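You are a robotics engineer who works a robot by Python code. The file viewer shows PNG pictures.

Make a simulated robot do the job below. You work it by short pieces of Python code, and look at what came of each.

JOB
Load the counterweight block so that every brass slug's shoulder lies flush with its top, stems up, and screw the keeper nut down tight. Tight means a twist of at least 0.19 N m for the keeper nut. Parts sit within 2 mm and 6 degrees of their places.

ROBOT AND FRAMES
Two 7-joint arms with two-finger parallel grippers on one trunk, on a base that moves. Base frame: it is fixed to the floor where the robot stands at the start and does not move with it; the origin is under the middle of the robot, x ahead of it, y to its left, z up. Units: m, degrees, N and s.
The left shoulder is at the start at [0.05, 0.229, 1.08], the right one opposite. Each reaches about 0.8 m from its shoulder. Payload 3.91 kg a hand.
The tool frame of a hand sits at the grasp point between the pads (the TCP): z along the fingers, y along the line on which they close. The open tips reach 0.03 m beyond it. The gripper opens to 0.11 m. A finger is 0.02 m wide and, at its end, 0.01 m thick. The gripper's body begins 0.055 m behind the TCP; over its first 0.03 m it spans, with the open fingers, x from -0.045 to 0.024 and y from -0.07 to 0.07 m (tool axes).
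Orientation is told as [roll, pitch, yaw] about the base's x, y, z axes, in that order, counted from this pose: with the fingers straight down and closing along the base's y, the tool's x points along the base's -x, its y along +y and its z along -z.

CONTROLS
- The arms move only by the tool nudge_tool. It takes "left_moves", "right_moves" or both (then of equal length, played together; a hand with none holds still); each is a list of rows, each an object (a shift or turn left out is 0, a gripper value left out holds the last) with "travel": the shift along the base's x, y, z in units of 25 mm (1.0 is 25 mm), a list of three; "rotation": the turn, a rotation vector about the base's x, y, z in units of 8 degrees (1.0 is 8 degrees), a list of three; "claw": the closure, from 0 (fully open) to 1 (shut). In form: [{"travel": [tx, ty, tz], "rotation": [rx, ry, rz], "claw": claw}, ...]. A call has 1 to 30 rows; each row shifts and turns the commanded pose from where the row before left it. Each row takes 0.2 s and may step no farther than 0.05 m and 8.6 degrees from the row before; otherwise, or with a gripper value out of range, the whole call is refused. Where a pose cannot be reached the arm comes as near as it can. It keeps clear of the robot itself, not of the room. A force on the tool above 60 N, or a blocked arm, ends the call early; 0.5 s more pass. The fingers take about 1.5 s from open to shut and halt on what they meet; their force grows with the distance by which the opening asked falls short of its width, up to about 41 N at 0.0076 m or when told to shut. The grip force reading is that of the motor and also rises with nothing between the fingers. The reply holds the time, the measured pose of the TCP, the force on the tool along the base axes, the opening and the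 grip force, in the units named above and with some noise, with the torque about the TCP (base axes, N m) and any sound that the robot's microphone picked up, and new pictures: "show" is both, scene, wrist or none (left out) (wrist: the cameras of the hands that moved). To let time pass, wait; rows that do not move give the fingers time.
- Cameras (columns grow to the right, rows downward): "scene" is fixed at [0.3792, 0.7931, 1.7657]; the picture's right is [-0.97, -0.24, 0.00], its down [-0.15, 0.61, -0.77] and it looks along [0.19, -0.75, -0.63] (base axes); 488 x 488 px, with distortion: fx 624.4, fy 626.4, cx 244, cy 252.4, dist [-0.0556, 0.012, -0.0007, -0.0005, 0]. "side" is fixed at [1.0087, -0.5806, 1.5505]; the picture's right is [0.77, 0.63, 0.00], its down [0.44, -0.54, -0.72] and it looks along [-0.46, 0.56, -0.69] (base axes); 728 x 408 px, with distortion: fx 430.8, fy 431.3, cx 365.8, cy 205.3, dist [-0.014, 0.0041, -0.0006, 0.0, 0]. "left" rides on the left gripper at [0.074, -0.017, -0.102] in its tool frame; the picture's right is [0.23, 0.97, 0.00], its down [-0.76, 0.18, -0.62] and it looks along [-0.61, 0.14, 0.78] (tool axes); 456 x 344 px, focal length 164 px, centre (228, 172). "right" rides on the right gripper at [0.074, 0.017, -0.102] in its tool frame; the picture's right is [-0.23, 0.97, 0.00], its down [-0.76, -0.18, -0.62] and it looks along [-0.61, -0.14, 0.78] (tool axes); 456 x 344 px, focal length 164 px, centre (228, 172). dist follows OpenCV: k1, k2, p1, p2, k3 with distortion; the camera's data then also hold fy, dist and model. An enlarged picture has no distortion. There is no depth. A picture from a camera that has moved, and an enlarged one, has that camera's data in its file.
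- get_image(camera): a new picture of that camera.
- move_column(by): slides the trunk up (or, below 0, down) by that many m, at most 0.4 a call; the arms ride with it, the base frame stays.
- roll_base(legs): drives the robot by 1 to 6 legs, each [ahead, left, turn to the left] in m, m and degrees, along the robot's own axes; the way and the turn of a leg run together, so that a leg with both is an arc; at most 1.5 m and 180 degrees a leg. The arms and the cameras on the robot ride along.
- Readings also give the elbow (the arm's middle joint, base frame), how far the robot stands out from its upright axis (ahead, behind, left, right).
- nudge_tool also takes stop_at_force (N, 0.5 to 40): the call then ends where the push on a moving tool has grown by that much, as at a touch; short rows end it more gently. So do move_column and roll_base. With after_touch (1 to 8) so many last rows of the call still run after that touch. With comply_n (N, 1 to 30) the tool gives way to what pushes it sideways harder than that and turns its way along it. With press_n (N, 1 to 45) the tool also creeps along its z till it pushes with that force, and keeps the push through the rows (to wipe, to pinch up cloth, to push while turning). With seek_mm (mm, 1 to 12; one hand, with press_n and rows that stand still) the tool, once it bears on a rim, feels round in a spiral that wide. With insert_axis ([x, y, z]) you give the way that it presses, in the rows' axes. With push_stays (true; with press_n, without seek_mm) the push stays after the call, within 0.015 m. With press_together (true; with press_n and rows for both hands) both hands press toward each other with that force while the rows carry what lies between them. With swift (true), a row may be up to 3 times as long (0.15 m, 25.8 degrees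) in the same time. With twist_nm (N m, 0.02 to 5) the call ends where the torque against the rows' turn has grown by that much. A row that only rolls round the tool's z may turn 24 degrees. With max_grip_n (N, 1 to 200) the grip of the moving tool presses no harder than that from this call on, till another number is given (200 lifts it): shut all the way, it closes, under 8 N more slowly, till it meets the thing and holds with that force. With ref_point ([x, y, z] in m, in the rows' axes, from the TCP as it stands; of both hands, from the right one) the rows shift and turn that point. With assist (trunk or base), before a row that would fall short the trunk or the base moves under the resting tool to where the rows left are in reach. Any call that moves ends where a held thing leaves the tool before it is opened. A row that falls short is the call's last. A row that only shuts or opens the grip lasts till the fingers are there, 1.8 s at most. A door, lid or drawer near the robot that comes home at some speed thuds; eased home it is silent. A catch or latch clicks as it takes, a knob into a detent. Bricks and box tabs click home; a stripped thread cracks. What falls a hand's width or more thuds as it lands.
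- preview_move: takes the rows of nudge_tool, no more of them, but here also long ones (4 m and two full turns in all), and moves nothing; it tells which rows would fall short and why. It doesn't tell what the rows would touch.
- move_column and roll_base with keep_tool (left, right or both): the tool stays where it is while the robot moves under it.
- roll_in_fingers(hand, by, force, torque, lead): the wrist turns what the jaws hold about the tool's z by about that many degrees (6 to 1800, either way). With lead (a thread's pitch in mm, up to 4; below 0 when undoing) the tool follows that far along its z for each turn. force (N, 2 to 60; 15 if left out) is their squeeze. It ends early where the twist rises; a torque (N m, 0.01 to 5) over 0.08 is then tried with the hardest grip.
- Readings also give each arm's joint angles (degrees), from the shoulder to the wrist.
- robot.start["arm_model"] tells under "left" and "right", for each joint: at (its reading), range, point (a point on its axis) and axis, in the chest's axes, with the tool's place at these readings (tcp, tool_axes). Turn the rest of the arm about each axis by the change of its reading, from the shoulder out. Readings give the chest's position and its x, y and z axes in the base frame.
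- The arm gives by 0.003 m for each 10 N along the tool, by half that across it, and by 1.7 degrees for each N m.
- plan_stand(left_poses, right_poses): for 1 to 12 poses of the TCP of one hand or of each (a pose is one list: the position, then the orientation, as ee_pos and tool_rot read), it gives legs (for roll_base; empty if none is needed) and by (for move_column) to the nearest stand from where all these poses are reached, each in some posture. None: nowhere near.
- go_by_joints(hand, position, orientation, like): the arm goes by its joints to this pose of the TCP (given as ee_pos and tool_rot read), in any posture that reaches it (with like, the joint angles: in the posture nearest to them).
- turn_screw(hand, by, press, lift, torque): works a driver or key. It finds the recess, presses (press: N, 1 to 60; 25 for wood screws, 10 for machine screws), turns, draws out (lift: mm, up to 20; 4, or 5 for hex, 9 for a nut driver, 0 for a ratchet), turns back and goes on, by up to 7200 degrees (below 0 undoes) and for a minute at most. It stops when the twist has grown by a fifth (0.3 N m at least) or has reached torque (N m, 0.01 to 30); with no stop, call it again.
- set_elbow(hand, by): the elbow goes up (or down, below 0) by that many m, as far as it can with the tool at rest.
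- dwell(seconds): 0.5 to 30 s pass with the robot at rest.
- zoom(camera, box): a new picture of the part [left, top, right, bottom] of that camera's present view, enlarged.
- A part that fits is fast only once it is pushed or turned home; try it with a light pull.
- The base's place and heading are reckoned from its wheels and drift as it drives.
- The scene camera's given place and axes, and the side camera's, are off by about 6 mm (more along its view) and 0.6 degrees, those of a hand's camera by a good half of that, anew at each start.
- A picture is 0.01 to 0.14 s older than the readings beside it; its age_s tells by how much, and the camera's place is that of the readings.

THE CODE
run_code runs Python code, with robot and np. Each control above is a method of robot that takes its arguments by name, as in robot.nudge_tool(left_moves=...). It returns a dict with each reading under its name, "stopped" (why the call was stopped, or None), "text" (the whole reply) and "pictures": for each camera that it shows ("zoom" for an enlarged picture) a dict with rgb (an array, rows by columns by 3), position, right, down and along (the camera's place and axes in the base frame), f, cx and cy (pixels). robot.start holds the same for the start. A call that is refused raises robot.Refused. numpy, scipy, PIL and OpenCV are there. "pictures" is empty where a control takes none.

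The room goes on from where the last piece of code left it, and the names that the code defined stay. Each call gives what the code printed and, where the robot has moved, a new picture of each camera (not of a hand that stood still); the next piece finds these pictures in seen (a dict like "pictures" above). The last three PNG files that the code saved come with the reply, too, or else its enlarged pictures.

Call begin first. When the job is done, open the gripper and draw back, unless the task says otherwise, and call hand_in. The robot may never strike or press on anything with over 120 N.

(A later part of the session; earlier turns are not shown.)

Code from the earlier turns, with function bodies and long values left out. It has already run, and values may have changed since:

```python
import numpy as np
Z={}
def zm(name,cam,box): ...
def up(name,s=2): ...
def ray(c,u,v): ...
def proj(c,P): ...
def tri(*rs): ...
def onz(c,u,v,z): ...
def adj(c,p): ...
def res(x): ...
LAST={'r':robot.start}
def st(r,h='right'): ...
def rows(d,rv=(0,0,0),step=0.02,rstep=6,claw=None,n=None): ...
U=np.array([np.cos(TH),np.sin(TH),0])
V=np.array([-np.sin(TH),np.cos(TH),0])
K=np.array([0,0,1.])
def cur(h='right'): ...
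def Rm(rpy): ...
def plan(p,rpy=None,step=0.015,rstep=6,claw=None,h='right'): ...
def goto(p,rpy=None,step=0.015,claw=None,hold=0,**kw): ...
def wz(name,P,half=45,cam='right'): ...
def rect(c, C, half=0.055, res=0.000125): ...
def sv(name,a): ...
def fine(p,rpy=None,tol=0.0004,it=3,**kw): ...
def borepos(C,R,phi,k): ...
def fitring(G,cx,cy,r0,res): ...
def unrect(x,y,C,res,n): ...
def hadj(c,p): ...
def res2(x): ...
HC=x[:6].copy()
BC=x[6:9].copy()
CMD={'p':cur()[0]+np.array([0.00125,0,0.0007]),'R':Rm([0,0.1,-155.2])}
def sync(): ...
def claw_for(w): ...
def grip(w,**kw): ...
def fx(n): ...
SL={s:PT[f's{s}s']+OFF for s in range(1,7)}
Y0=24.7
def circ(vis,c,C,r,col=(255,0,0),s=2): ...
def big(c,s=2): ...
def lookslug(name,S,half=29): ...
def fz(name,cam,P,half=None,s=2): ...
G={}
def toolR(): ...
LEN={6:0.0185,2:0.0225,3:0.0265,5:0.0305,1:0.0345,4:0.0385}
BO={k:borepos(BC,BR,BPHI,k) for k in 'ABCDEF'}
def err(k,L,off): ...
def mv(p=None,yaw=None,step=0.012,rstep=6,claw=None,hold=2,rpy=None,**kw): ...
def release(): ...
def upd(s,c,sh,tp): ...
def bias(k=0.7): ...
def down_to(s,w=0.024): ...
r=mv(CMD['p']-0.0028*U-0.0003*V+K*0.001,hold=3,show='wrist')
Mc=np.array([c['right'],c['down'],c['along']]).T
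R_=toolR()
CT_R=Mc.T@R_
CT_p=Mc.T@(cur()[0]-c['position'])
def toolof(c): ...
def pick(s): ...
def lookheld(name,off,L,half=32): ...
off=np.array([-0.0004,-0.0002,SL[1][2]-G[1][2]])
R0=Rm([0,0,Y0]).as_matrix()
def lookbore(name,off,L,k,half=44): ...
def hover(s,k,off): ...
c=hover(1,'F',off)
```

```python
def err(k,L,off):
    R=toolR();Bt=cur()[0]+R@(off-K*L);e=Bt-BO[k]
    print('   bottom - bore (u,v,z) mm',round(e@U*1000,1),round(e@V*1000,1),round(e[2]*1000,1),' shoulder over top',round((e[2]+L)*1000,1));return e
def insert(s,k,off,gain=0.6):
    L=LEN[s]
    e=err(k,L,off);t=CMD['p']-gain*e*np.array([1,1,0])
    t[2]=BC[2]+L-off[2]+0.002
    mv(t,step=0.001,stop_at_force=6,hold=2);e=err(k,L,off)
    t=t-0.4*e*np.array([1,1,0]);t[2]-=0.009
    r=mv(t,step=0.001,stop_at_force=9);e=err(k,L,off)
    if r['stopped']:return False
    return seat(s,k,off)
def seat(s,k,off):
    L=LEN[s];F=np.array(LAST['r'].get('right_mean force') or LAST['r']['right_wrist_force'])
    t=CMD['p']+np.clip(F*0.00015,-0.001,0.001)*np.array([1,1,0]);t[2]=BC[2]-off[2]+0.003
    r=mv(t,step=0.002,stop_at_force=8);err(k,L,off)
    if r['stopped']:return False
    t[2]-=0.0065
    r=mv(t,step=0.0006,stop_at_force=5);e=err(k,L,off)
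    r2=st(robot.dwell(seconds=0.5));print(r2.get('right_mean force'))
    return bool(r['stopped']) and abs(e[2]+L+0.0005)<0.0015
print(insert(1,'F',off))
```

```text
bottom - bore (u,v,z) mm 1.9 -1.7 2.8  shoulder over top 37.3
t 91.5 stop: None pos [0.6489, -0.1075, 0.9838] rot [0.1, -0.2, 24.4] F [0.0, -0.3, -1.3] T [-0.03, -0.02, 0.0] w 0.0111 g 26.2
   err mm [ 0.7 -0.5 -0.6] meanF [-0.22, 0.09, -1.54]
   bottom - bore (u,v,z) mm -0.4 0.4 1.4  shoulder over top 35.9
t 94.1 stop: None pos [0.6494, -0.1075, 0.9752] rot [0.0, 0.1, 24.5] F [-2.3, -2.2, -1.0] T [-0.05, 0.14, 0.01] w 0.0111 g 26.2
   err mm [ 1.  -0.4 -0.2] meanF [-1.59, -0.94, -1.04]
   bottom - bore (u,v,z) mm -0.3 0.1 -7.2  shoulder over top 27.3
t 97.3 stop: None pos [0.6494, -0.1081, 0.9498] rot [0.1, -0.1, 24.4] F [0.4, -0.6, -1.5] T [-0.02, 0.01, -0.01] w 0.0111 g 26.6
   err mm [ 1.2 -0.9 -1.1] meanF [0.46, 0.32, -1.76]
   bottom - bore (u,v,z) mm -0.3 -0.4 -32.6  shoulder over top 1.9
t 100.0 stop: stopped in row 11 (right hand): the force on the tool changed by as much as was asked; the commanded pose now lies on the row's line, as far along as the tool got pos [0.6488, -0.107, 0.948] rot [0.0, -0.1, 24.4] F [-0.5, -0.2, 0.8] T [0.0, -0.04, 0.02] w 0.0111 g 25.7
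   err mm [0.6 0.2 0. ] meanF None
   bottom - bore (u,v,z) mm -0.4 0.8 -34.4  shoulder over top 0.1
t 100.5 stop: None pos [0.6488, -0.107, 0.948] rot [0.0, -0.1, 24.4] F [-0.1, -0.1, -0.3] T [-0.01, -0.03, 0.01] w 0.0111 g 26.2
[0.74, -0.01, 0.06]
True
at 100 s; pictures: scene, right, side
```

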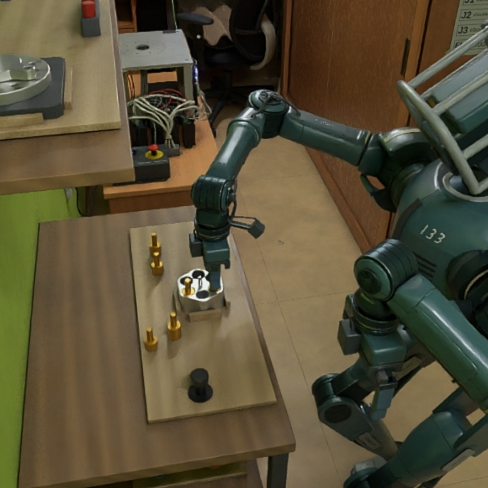

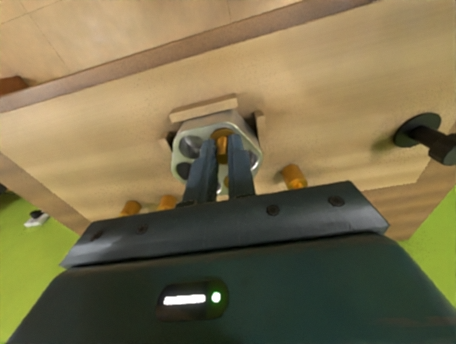

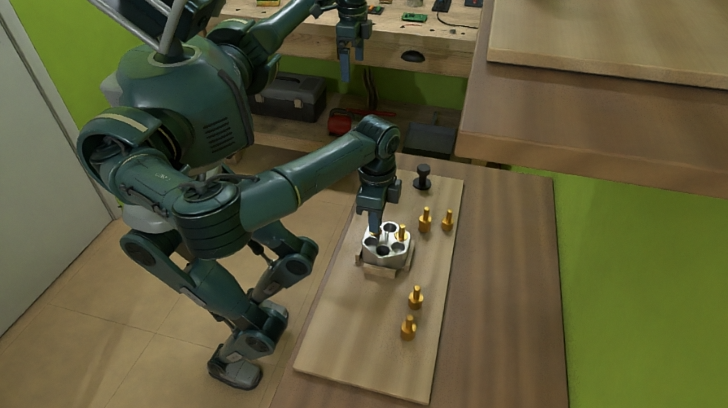

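```python
def approach(s):
    p=SL[s].copy();p[2]=1.005
    mv(p,Y0,claw=claw_for(0.034),hold=0,step=0.015)
    mv(SL[s]+K*0.075,step=0.008,hold=3)
    return lookslug(f'g{s}',SL[s])
release()
c=approach(5)
fz('a_sc','scene',BC+K*0.01);fz('a_si','side',BC+K*0.01);
```

```text
t 101.4 stop: None pos [0.6488, -0.107, 0.948] rot [0.0, -0.1, 24.4] F [-0.2, 0.5, 0.2] T [0.0, 0.03, 0.0] w 0.0184 g 0.1
t 103.5 stop: None pos [0.6487, -0.1086, 0.9815] rot [0.0, -0.1, 24.4] F [0.6, -0.3, 0.1] T [-0.01, 0.01, 0.03] w 0.0184 g 0.1
   err mm [ 0.5 -1.4 -1.5] meanF None
t 104.2 stop: None pos [0.6489, -0.1079, 1.0044] rot [0.1, -0.1, 24.5] F [-0.4, -0.5, 0.8] T [-0.01, -0.01, 0.02] w 0.0184 g 0.0
   err mm [ 0.7 -0.7 -0.6] meanF None
t 106.2 stop: None pos [0.7036, -0.002, 1.0033] rot [0.1, 0.0, 24.5] F [0.2, 0.2, -0.1] T [0.01, -0.01, 0.01] w 0.0342 g 0.0
   err mm [ 1.7 -1.6 -1.7] meanF None
t 107.9 stop: None pos [0.7043, 0.0002, 0.9719] rot [0.1, -0.1, 24.5] F [0.5, 0.2, -0.8] T [0.03, 0.0, -0.01] w 0.0342 g 0.2
   err mm [ 2.4  0.6 -0.7] meanF [-0.11, 0.1, -0.32]
at 108 s; pictures: scene, right, side, g5.png, a_sc.png, a_si.png
```

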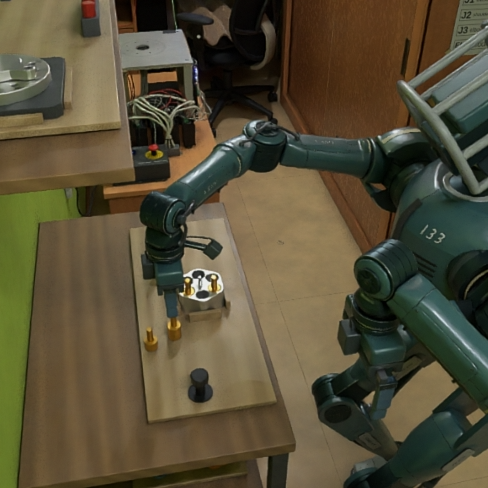

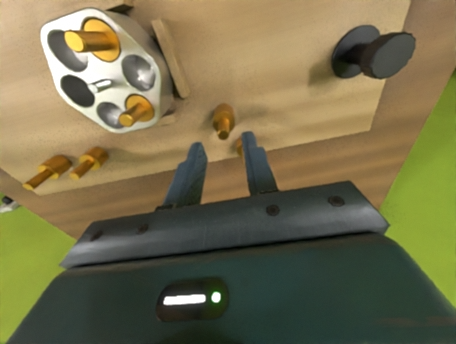

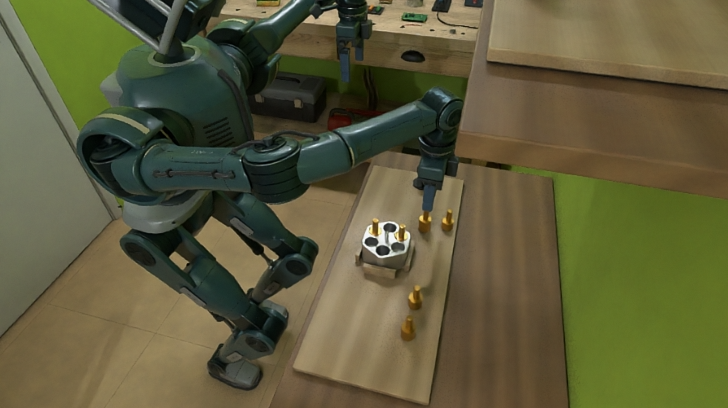

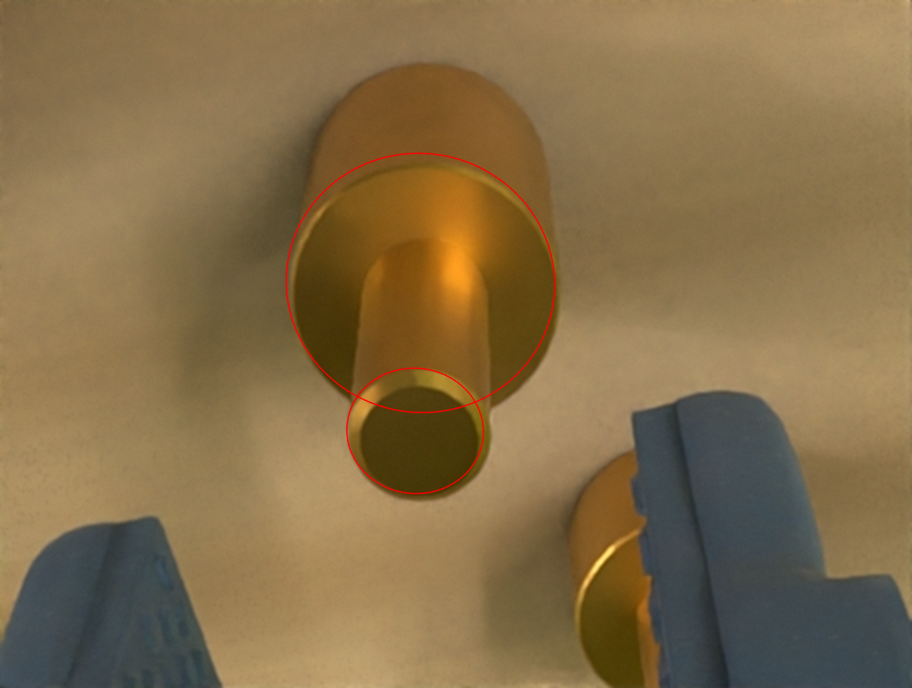

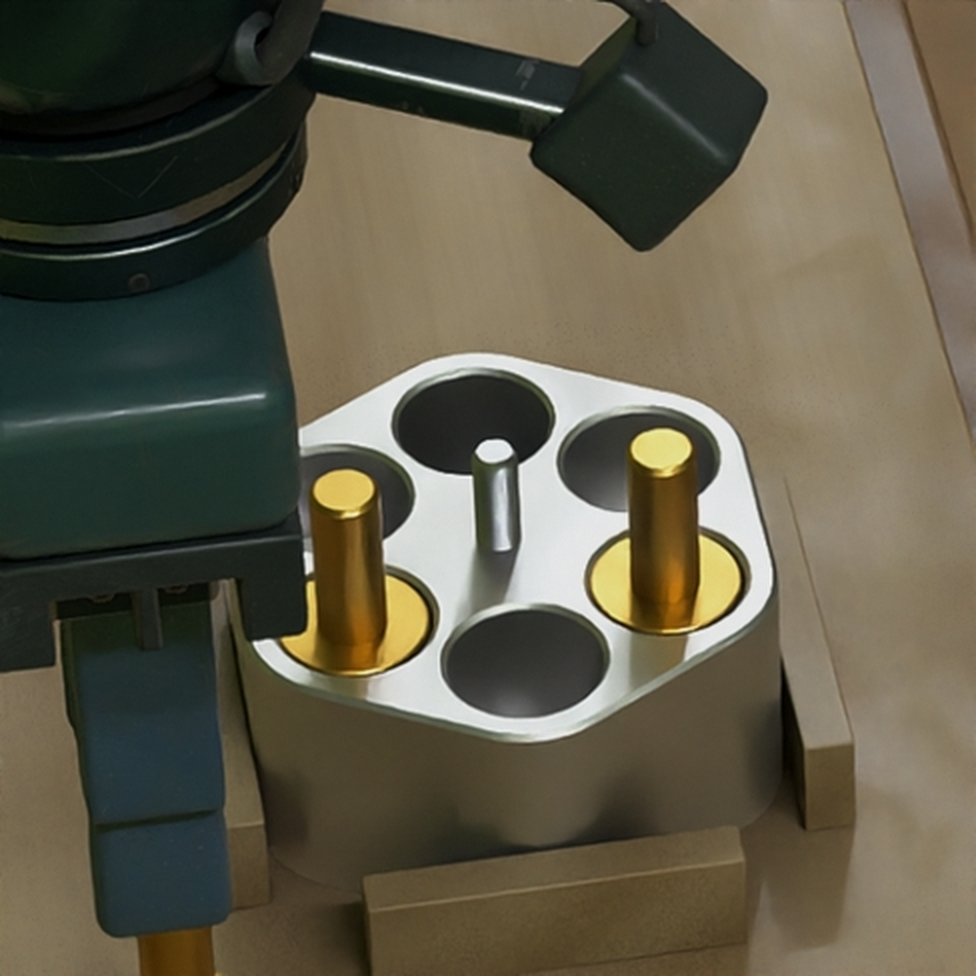

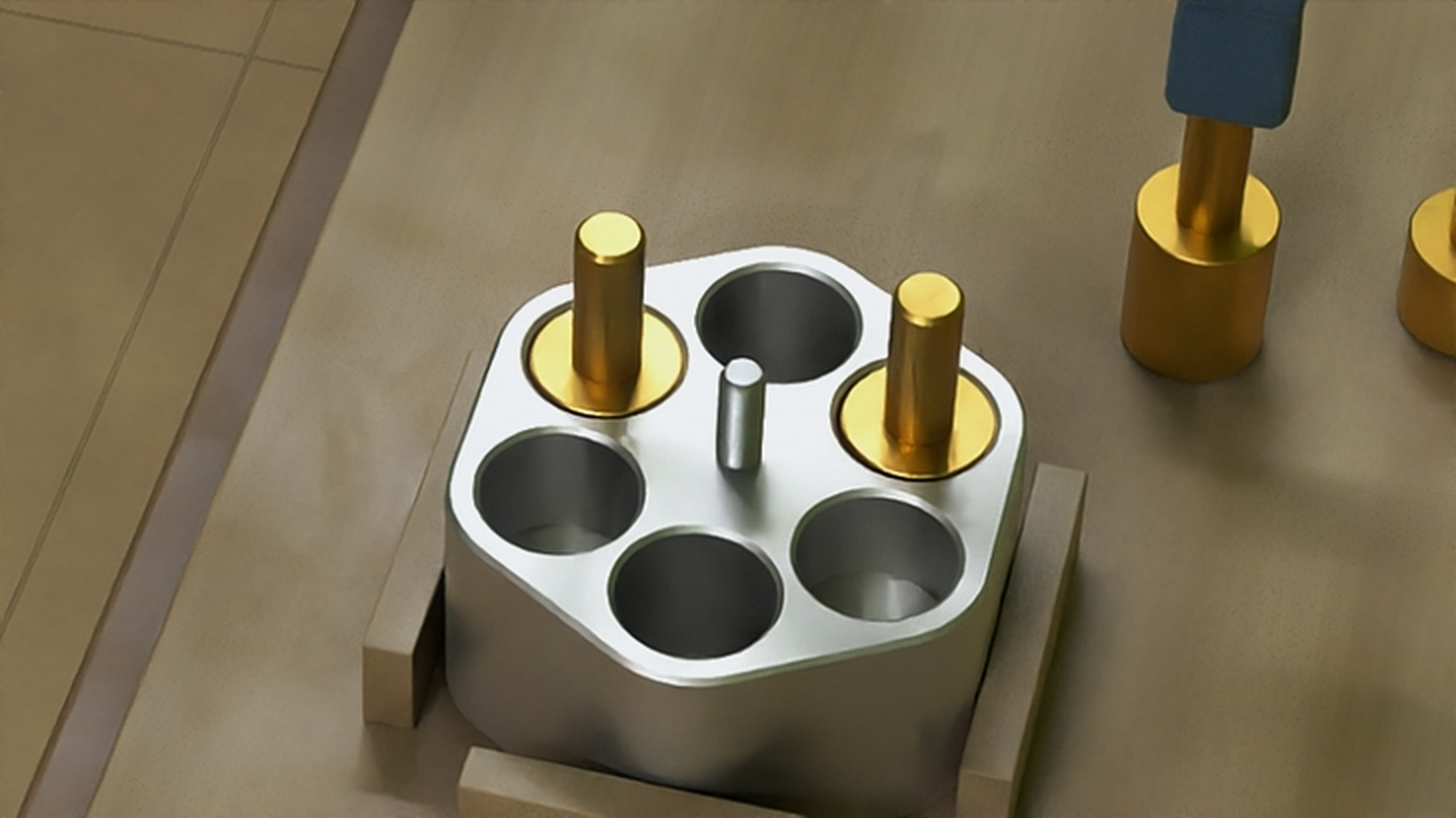

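```python
upd(5,c,(426,291),(419,439))
r=down_to(5)
c=lookslug('g5b',SL[5],half=32)
```

```text
shift mm [0.3 0.5]
t 108.6 stop: None pos [0.7016, -0.0002, 0.9627] rot [0.1, -0.1, 24.5] F [-0.4, 0.3, -0.2] T [-0.03, 0.0, 0.0] w 0.024 g 0.1
   err mm [-0.7 -0.3 -0.9] meanF [-0.02, -0.18, -0.28]
t 111.0 stop: None pos [0.7017, -0.0006, 0.9312] rot [0.1, -0.1, 24.5] F [-0.1, 0.4, 1.6] T [-0.01, 0.01, 0.02] w 0.024 g 0.1
   err mm [-0.6 -0.7 -1.4] meanF [-0.07, 0.1, 0.13]
tcp - slug (u,v,z) -0.8 -0.4 33.6
at 111 s; pictures: scene, right, side, g5b.png
```

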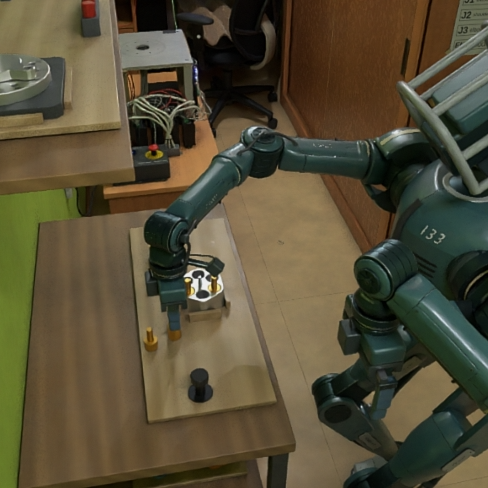

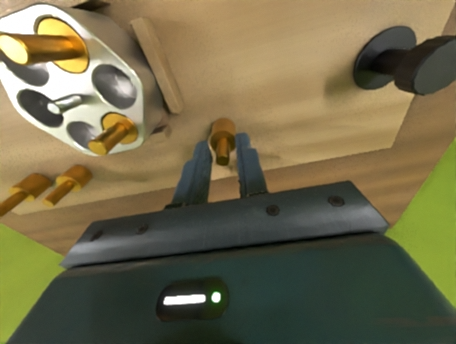

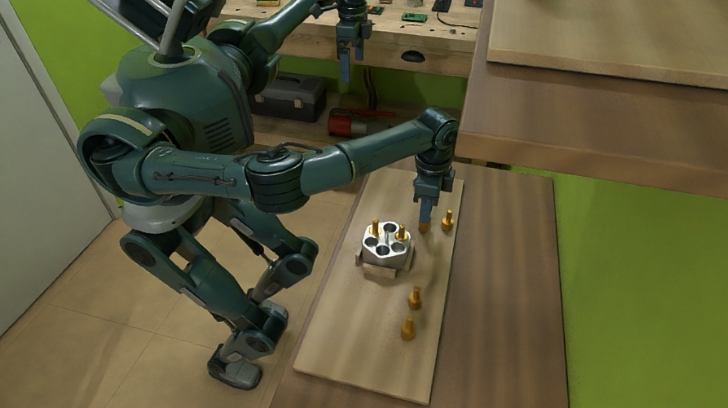

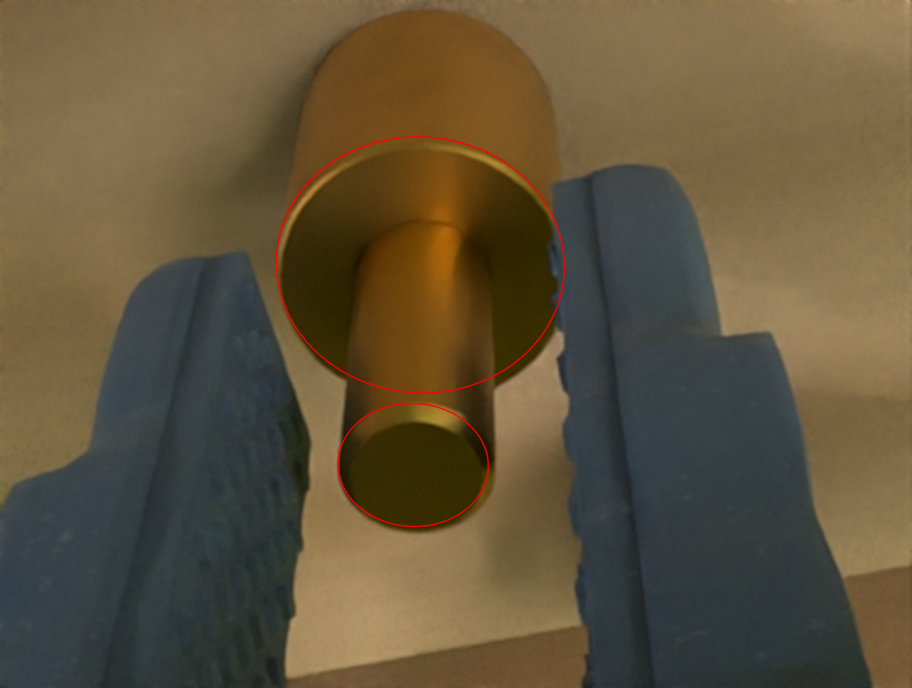

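```python
pick(5)
off=np.array([0.0013,-0.0002,SL[5][2]-G[5][2]])
c=lookheld('h5',off,LEN[5])
c=hover(5,'D',off)
```

```text
t 112.0 stop: None pos [0.7017, -0.0006, 0.9313] rot [0.2, -0.1, 24.5] F [-0.4, 0.4, -1.0] T [0.04, 0.0, 0.01] w 0.017 g 0.2
t 113.2 stop: None pos [0.7016, -0.0001, 0.9312] rot [0.0, -0.1, 24.5] F [0.8, -1.5, 0.0] T [-0.06, 0.0, 0.0] w 0.0112 g 26.3
t 114.5 stop: None pos [0.7013, -0.0001, 0.947] rot [0.1, -0.1, 24.5] F [-0.1, -0.4, -1.6] T [-0.01, -0.02, -0.03] w 0.0112 g 26.4
   err mm [-1.  -0.2 -0.6] meanF None
t 116.3 stop: None pos [0.6999, -0.0011, 1.0291] rot [0.1, -0.1, 24.5] F [-0.7, 0.3, -1.6] T [-0.02, 0.01, 0.02] w 0.0111 g 26.2
   err mm [-2.4 -1.2 -0.9] meanF [0.2, 0.06, -1.34]
t 118.8 stop: None pos [0.6907, -0.1384, 1.0295] rot [0.1, -0.1, 24.5] F [0.5, -0.3, -0.8] T [-0.02, 0.02, 0.01] w 0.0111 g 25.5
   err mm [-1.6  0.5 -0.5] meanF None
t 121.0 stop: None pos [0.6934, -0.1396, 0.9868] rot [0.1, -0.1, 24.5] F [-0.1, -0.3, -2.0] T [-0.02, 0.02, 0.01] w 0.0111 g 25.3
   err mm [ 1.1 -0.7 -1.6] meanF [0.52, -0.04, -1.84]
t 123.0 stop: None pos [0.69, -0.1386, 0.9797] rot [0.1, -0.1, 24.5] F [0.2, 0.3, -1.3] T [-0.01, -0.02, -0.03] w 0.0111 g 25.8
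   err mm [-2.3  0.3  0.3] meanF [-0.08, 0.36, -1.49]
picture: bottom - bore (u,v,z) mm -0.7 2.2 4.1
at 123 s; pictures: scene, right, side, h5.png, i5.png
```

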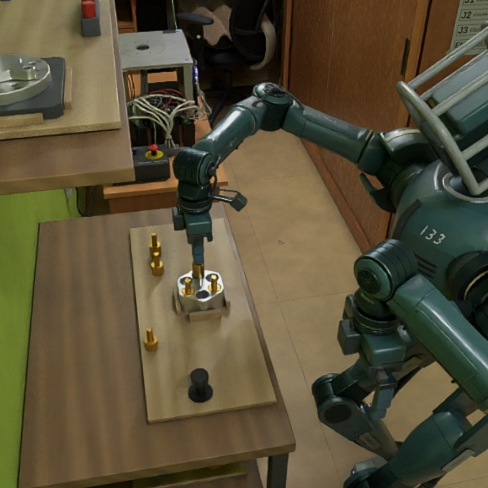

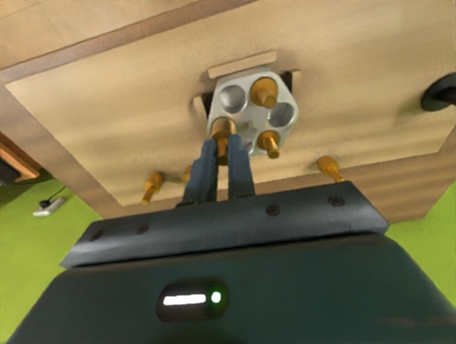

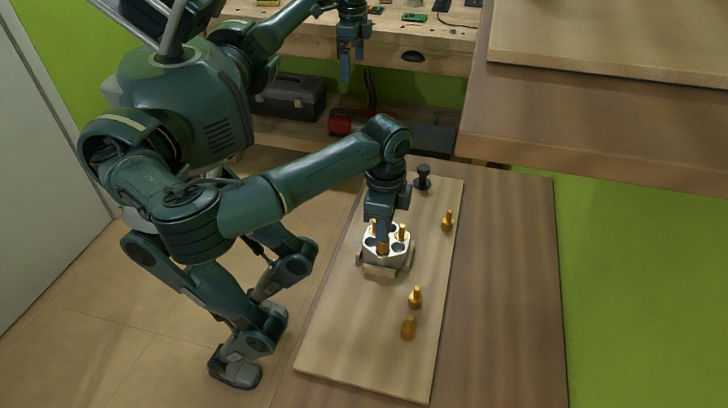

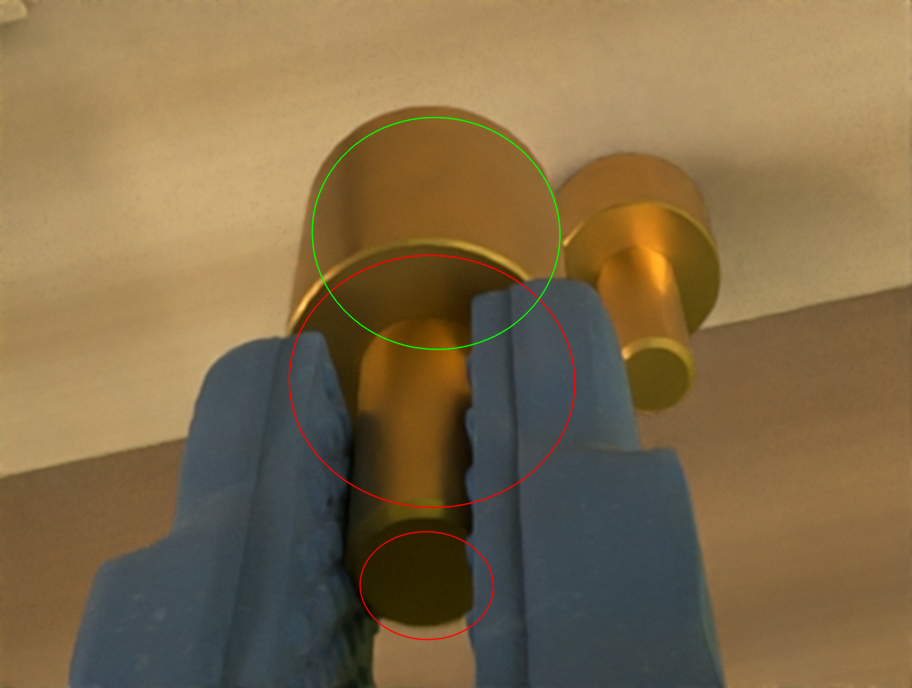

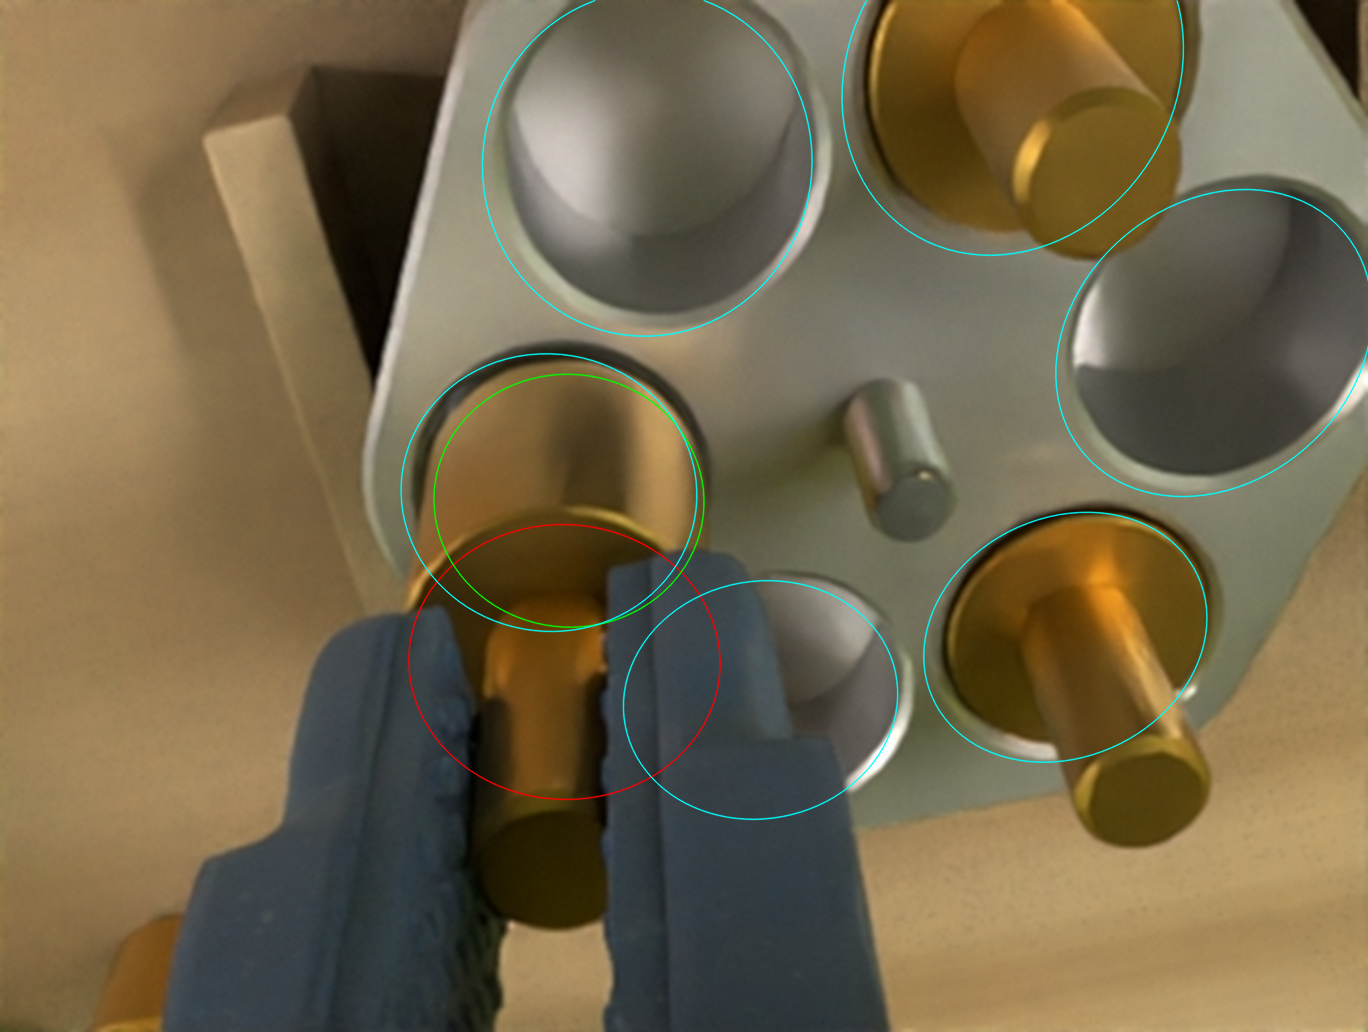

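```python
off=np.array([-0.0001,-0.0004,SL[5][2]-G[5][2]])
for i in range(3):
    r=st(robot.dwell(seconds=0.5));print(r['chest position'])
c=lookbore('i5',off,LEN[5],'D')
```

```text
t 123.5 stop: None pos [0.69, -0.1386, 0.9798] rot [0.1, -0.1, 24.5] F [0.5, -0.5, -2.2] T [0.02, 0.0, 0.02] w 0.0111 g 26.1
[0.1706, -0.2017, 1.0785]
t 124.1 stop: None pos [0.69, -0.1386, 0.9798] rot [0.1, -0.1, 24.5] F [-0.4, -0.4, -1.3] T [-0.04, 0.0, 0.03] w 0.0111 g 26.3
[0.1706, -0.2017, 1.0785]
t 124.6 stop: None pos [0.69, -0.1386, 0.9798] rot [0.1, -0.1, 24.5] F [-0.4, 0.7, -2.1] T [-0.03, -0.04, -0.01] w 0.0111 g 25.7
[0.1706, -0.2017, 1.0785]
picture: bottom - bore (u,v,z) mm -2.1 2.0 4.2
at 125 s; pictures: scene, side, i5.png
```

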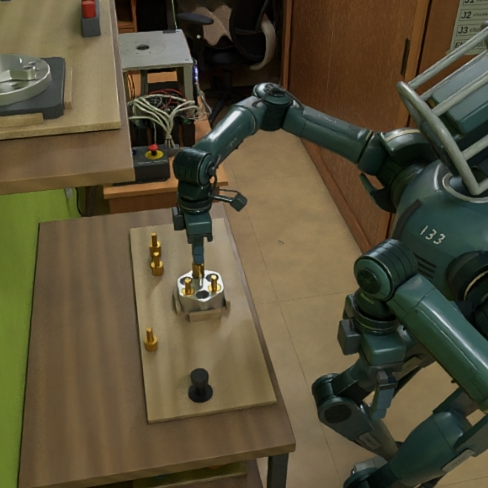

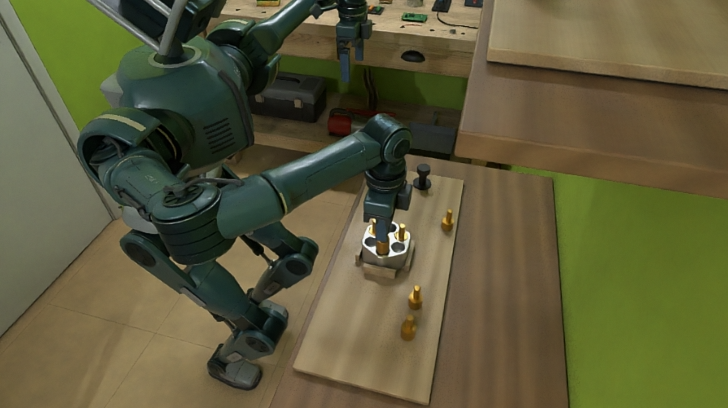

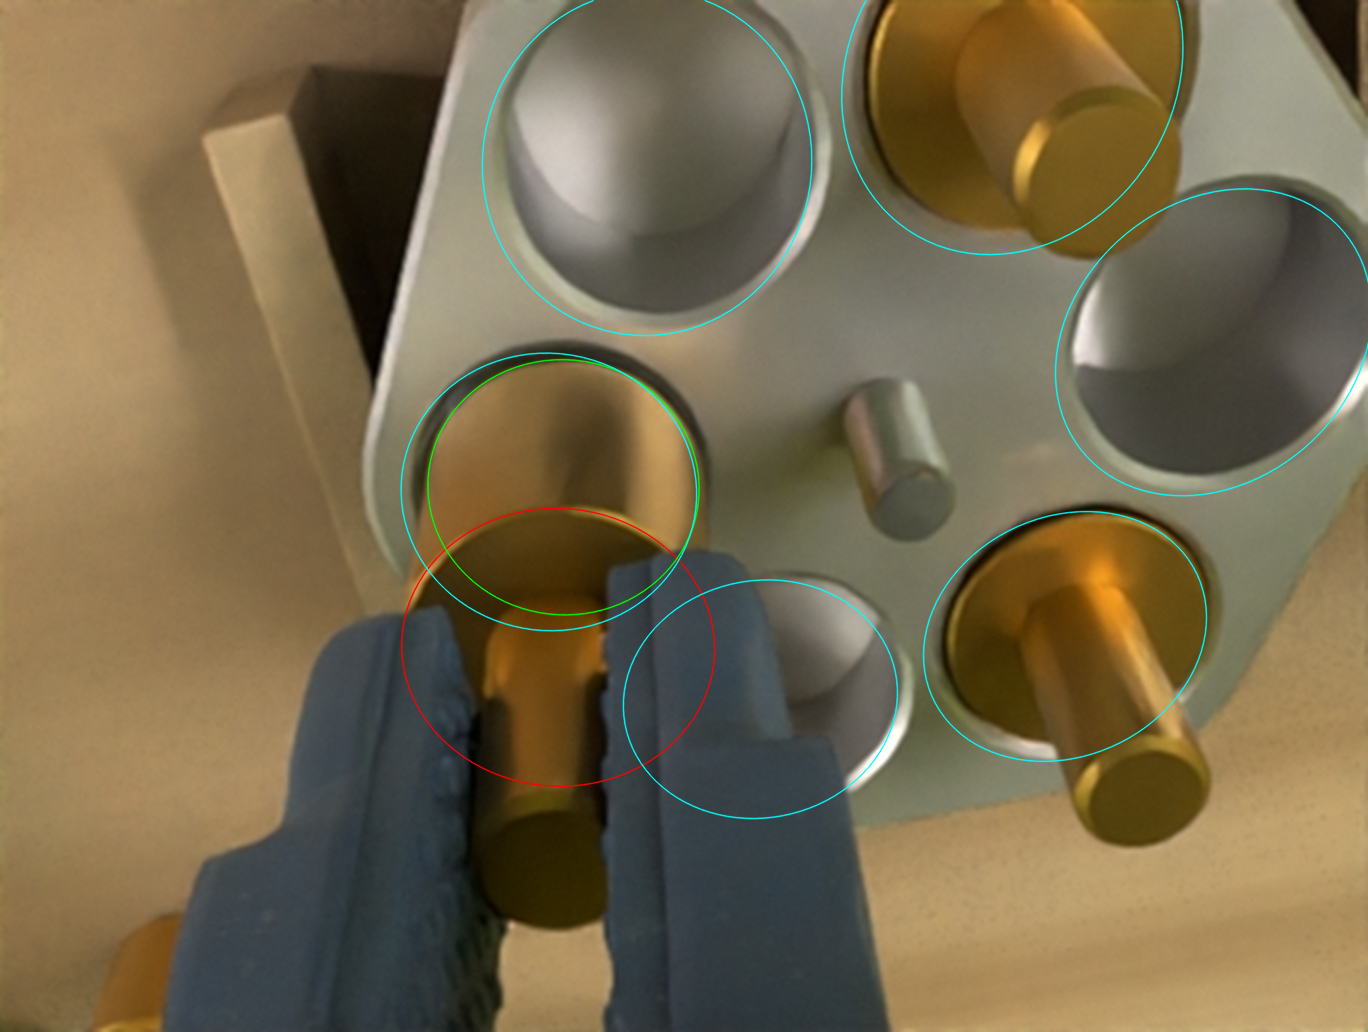

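```python
def insert(s,k,off,du,dv):
    L=LEN[s]
    t=CMD['p']+du*U+dv*V
    t[2]=BC[2]+L-off[2]+0.002
    r=mv(t,step=0.001,stop_at_force=6,hold=2);e=err(k,L,off)
    if r['stopped']:return False
    t[2]-=0.009
    r=mv(t,step=0.001,stop_at_force=9);e=err(k,L,off)
    if r['stopped']:return False
    return seat(s,k,off)
ok=insert(5,'D',off,0.0013,-0.0004);print(ok, CMD['p']+R0@off-BO['D'])
```

```text
t 125.5 stop: None pos [0.6933, -0.1376, 0.9786] rot [0.1, -0.1, 24.5] F [0.5, -0.1, -1.9] T [-0.01, -0.01, -0.03] w 0.0111 g 25.8
   err mm [-0.4  1.1  0.2] meanF [-0.01, -0.11, -1.47]
   bottom - bore (u,v,z) mm 0.1 0.7 2.2  shoulder over top 32.7
t 128.1 stop: None pos [0.6923, -0.138, 0.9692] rot [0.1, -0.1, 24.5] F [-0.8, 0.0, -1.9] T [0.0, 0.03, 0.03] w 0.0111 g 25.8
   err mm [-1.4  0.7 -0.2] meanF [-0.8, -0.56, -1.67]
   bottom - bore (u,v,z) mm -1.0 0.7 -7.2  shoulder over top 23.3
t 130.9 stop: None pos [0.6925, -0.1398, 0.9496] rot [0.2, -0.1, 24.5] F [-0.7, 0.0, -1.4] T [-0.02, 0.05, 0.0] w 0.0111 g 26.7
   err mm [-1.1 -1.   0.7] meanF [-0.88, 0.04, -1.83]
   bottom - bore (u,v,z) mm -1.5 -0.9 -26.8  shoulder over top 3.7
t 133.6 stop: stopped in row 11 (right hand): the force on the tool changed by as much as was asked; the commanded pose now lies on the row's line, as far along as the tool got pos [0.6914, -0.1393, 0.9454] rot [0.1, -0.1, 24.5] F [0.4, -0.6, 0.0] T [0.0, -0.01, 0.0] w 0.0111 g 25.6
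   err mm [-2.2 -0.5  0. ] meanF None
   bottom - bore (u,v,z) mm -2.3 -0.1 -31.0  shoulder over top -0.5
t 134.1 stop: None pos [0.6914, -0.1393, 0.9454] rot [0.1, -0.1, 24.5] F [0.4, -1.0, 0.3] T [-0.01, 0.02, -0.04] w 0.0111 g 26.4
[0.13, 0.05, 0.34]
True [ 3.98694265e-05 -6.70891614e-04 -4.51159665e-04]
at 134 s; pictures: scene, right, side
```

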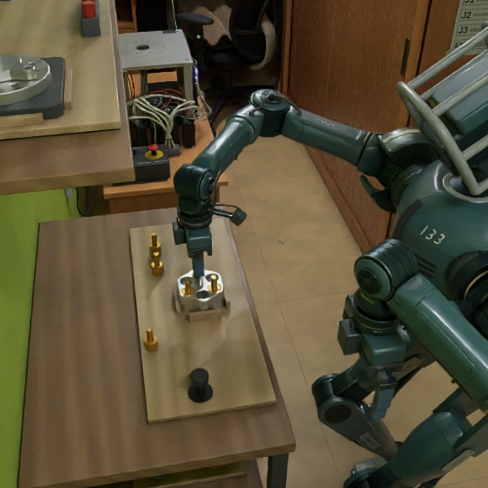

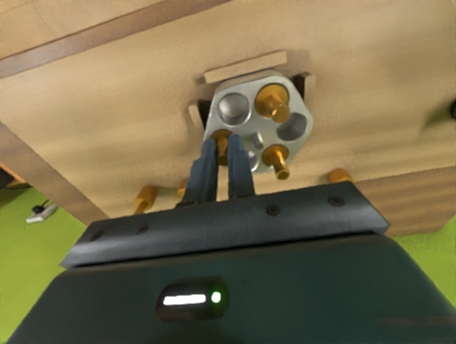

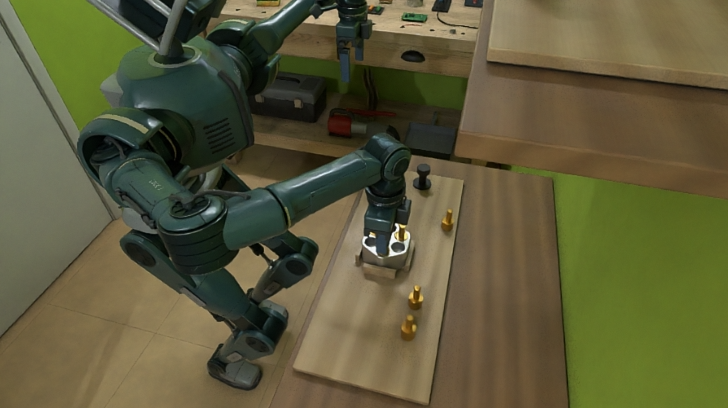

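```python
release()
CMD['p']=CMD['p']+np.array([0,0.0006,0])
def bias(k=0): pass
c=approach(3)
fz('a_sc','scene',BC+K*0.01);
```

```text
t 134.8 stop: None pos [0.6914, -0.1393, 0.9454] rot [0.1, -0.1, 24.5] F [0.6, -0.6, -0.2] T [0.0, 0.02, -0.02] w 0.0182 g 0.0
t 136.8 stop: None pos [0.6929, -0.14, 0.982] rot [0.1, -0.2, 24.5] F [0.5, -0.4, 1.1] T [0.01, -0.01, -0.02] w 0.0182 g 0.0
   err mm [-0.7 -1.2  1.6] meanF None
t 137.9 stop: None pos [0.6918, -0.1389, 1.0059] rot [0.1, -0.2, 24.5] F [-0.1, -0.5, 0.0] T [-0.01, -0.01, -0.02] w 0.0182 g 0.0
   err mm [-1.8 -0.1  0.9] meanF None
t 140.6 stop: None pos [0.824, -0.2338, 1.0048] rot [0.2, -0.1, 24.5] F [-0.2, -0.3, 0.0] T [-0.01, 0.04, 0.01] w 0.034 g 0.1
   err mm [ 0.4 -1.3 -0.2] meanF None
t 142.2 stop: None pos [0.8239, -0.2331, 0.9688] rot [0.1, -0.1, 24.5] F [0.2, 0.8, -0.7] T [-0.01, -0.01, -0.01] w 0.034 g 0.0
   err mm [ 0.3 -0.6  0. ] meanF [0.12, -0.37, -0.02]
at 142 s; pictures: scene, right, side, g3.png, a_sc.png
```

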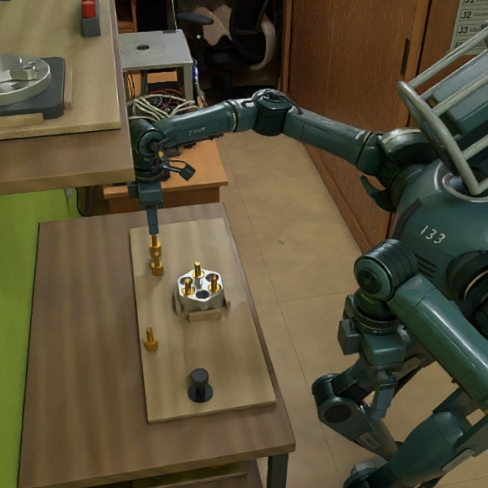

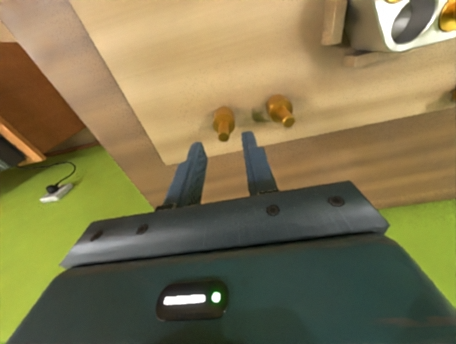

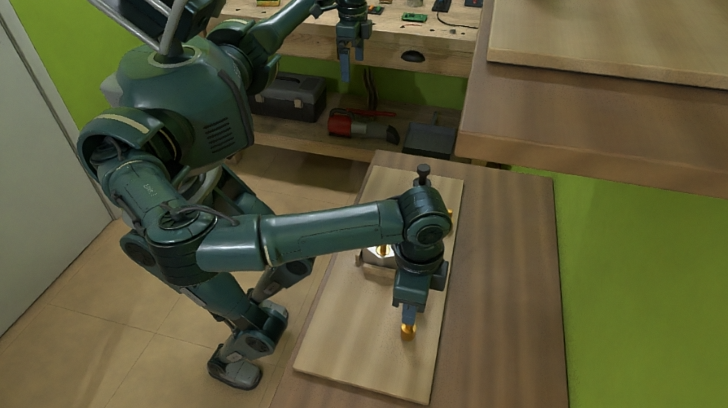

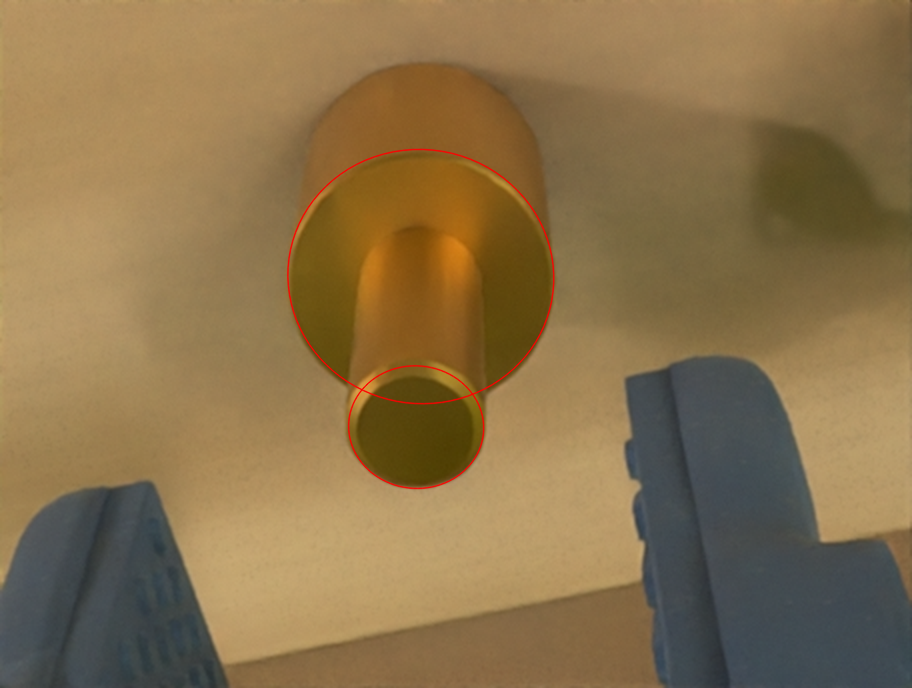

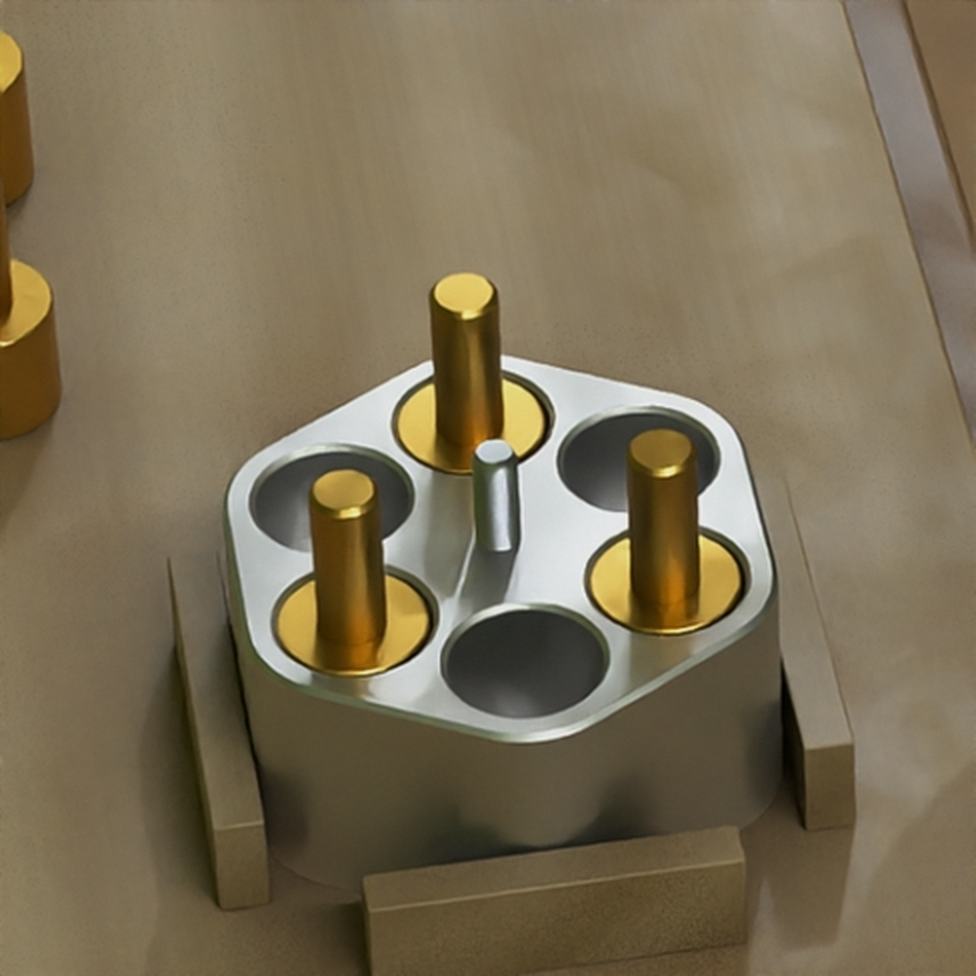

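```python
def upd(s,c,sh,tp):
    T,R=toolof(Z[f'g{s}']);dz=T[2]-CMD['p'][2]
    a=onz(c,sh[0]/2,sh[1]/2,SL[s][2]+dz*0.5);b=onz(c,tp[0]/2,tp[1]/2,SL[s][2]+0.03+dz*0.5)
    n=CMD['p'][:2]+((a+b)/2-T)[:2]
    print('shift mm',((n-SL[s][:2])*1000).round(1),'cam tool - cmd',((T-CMD['p'])*1000).round(1));SL[s][:2]=n
upd(3,c,(421,278),(415,430))
r=down_to(3)
c=lookslug('g3b',SL[3],half=32)
if not r['stopped']:
    zc=CMD['p'][2]
    pick(3)
    off=np.array([0,-0.0003,SL[3][2]-(zc+G[3][2])/2])
    c=lookheld('h3',off,LEN[3])
```

```text
shift mm [ 0.4 -0.6] cam tool - cmd [-0.7  0.5  0.8]
t 142.9 stop: None pos [0.823, -0.2334, 0.9611] rot [0.1, -0.2, 24.5] F [0.3, -1.2, -0.2] T [-0.02, 0.0, -0.02] w 0.0239 g 0.0
   err mm [-1.  -0.2  1.3] meanF [-0.39, 0.09, -0.33]
t 145.3 stop: None pos [0.8223, -0.2344, 0.9298] rot [0.1, -0.2, 24.5] F [0.4, 0.0, -0.6] T [0.05, -0.02, 0.05] w 0.0239 g 0.1
   err mm [-1.7 -1.2  1. ] meanF [-0.16, -0.16, -0.17]
tcp - slug (u,v,z) -2.0 -0.4 36.0
t 146.3 stop: None pos [0.8223, -0.2344, 0.9299] rot [0.1, -0.2, 24.5] F [0.9, 0.4, 0.4] T [0.02, 0.02, 0.05] w 0.0165 g 0.0
t 147.5 stop: None pos [0.8222, -0.2343, 0.9298] rot [0.1, -0.2, 24.5] F [-0.5, 0.1, 0.3] T [-0.01, -0.02, 0.02] w 0.011 g 26.6
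t 148.6 stop: None pos [0.8229, -0.2337, 0.9462] rot [0.2, -0.1, 24.5] F [-0.2, -1.1, -1.9] T [0.01, 0.01, 0.0] w 0.011 g 25.9
   err mm [-1.1 -0.5  2.4] meanF None
t 150.7 stop: None pos [0.8236, -0.2353, 1.0319] rot [0.2, -0.2, 24.5] F [-0.9, -0.5, -1.4] T [-0.01, 0.02, -0.02] w 0.011 g 26.1
   err mm [-0.4 -2.1  1.9] meanF [-0.05, -0.44, -1.57]
at 151 s; pictures: scene, right, side, g3b.png, h3.png
```

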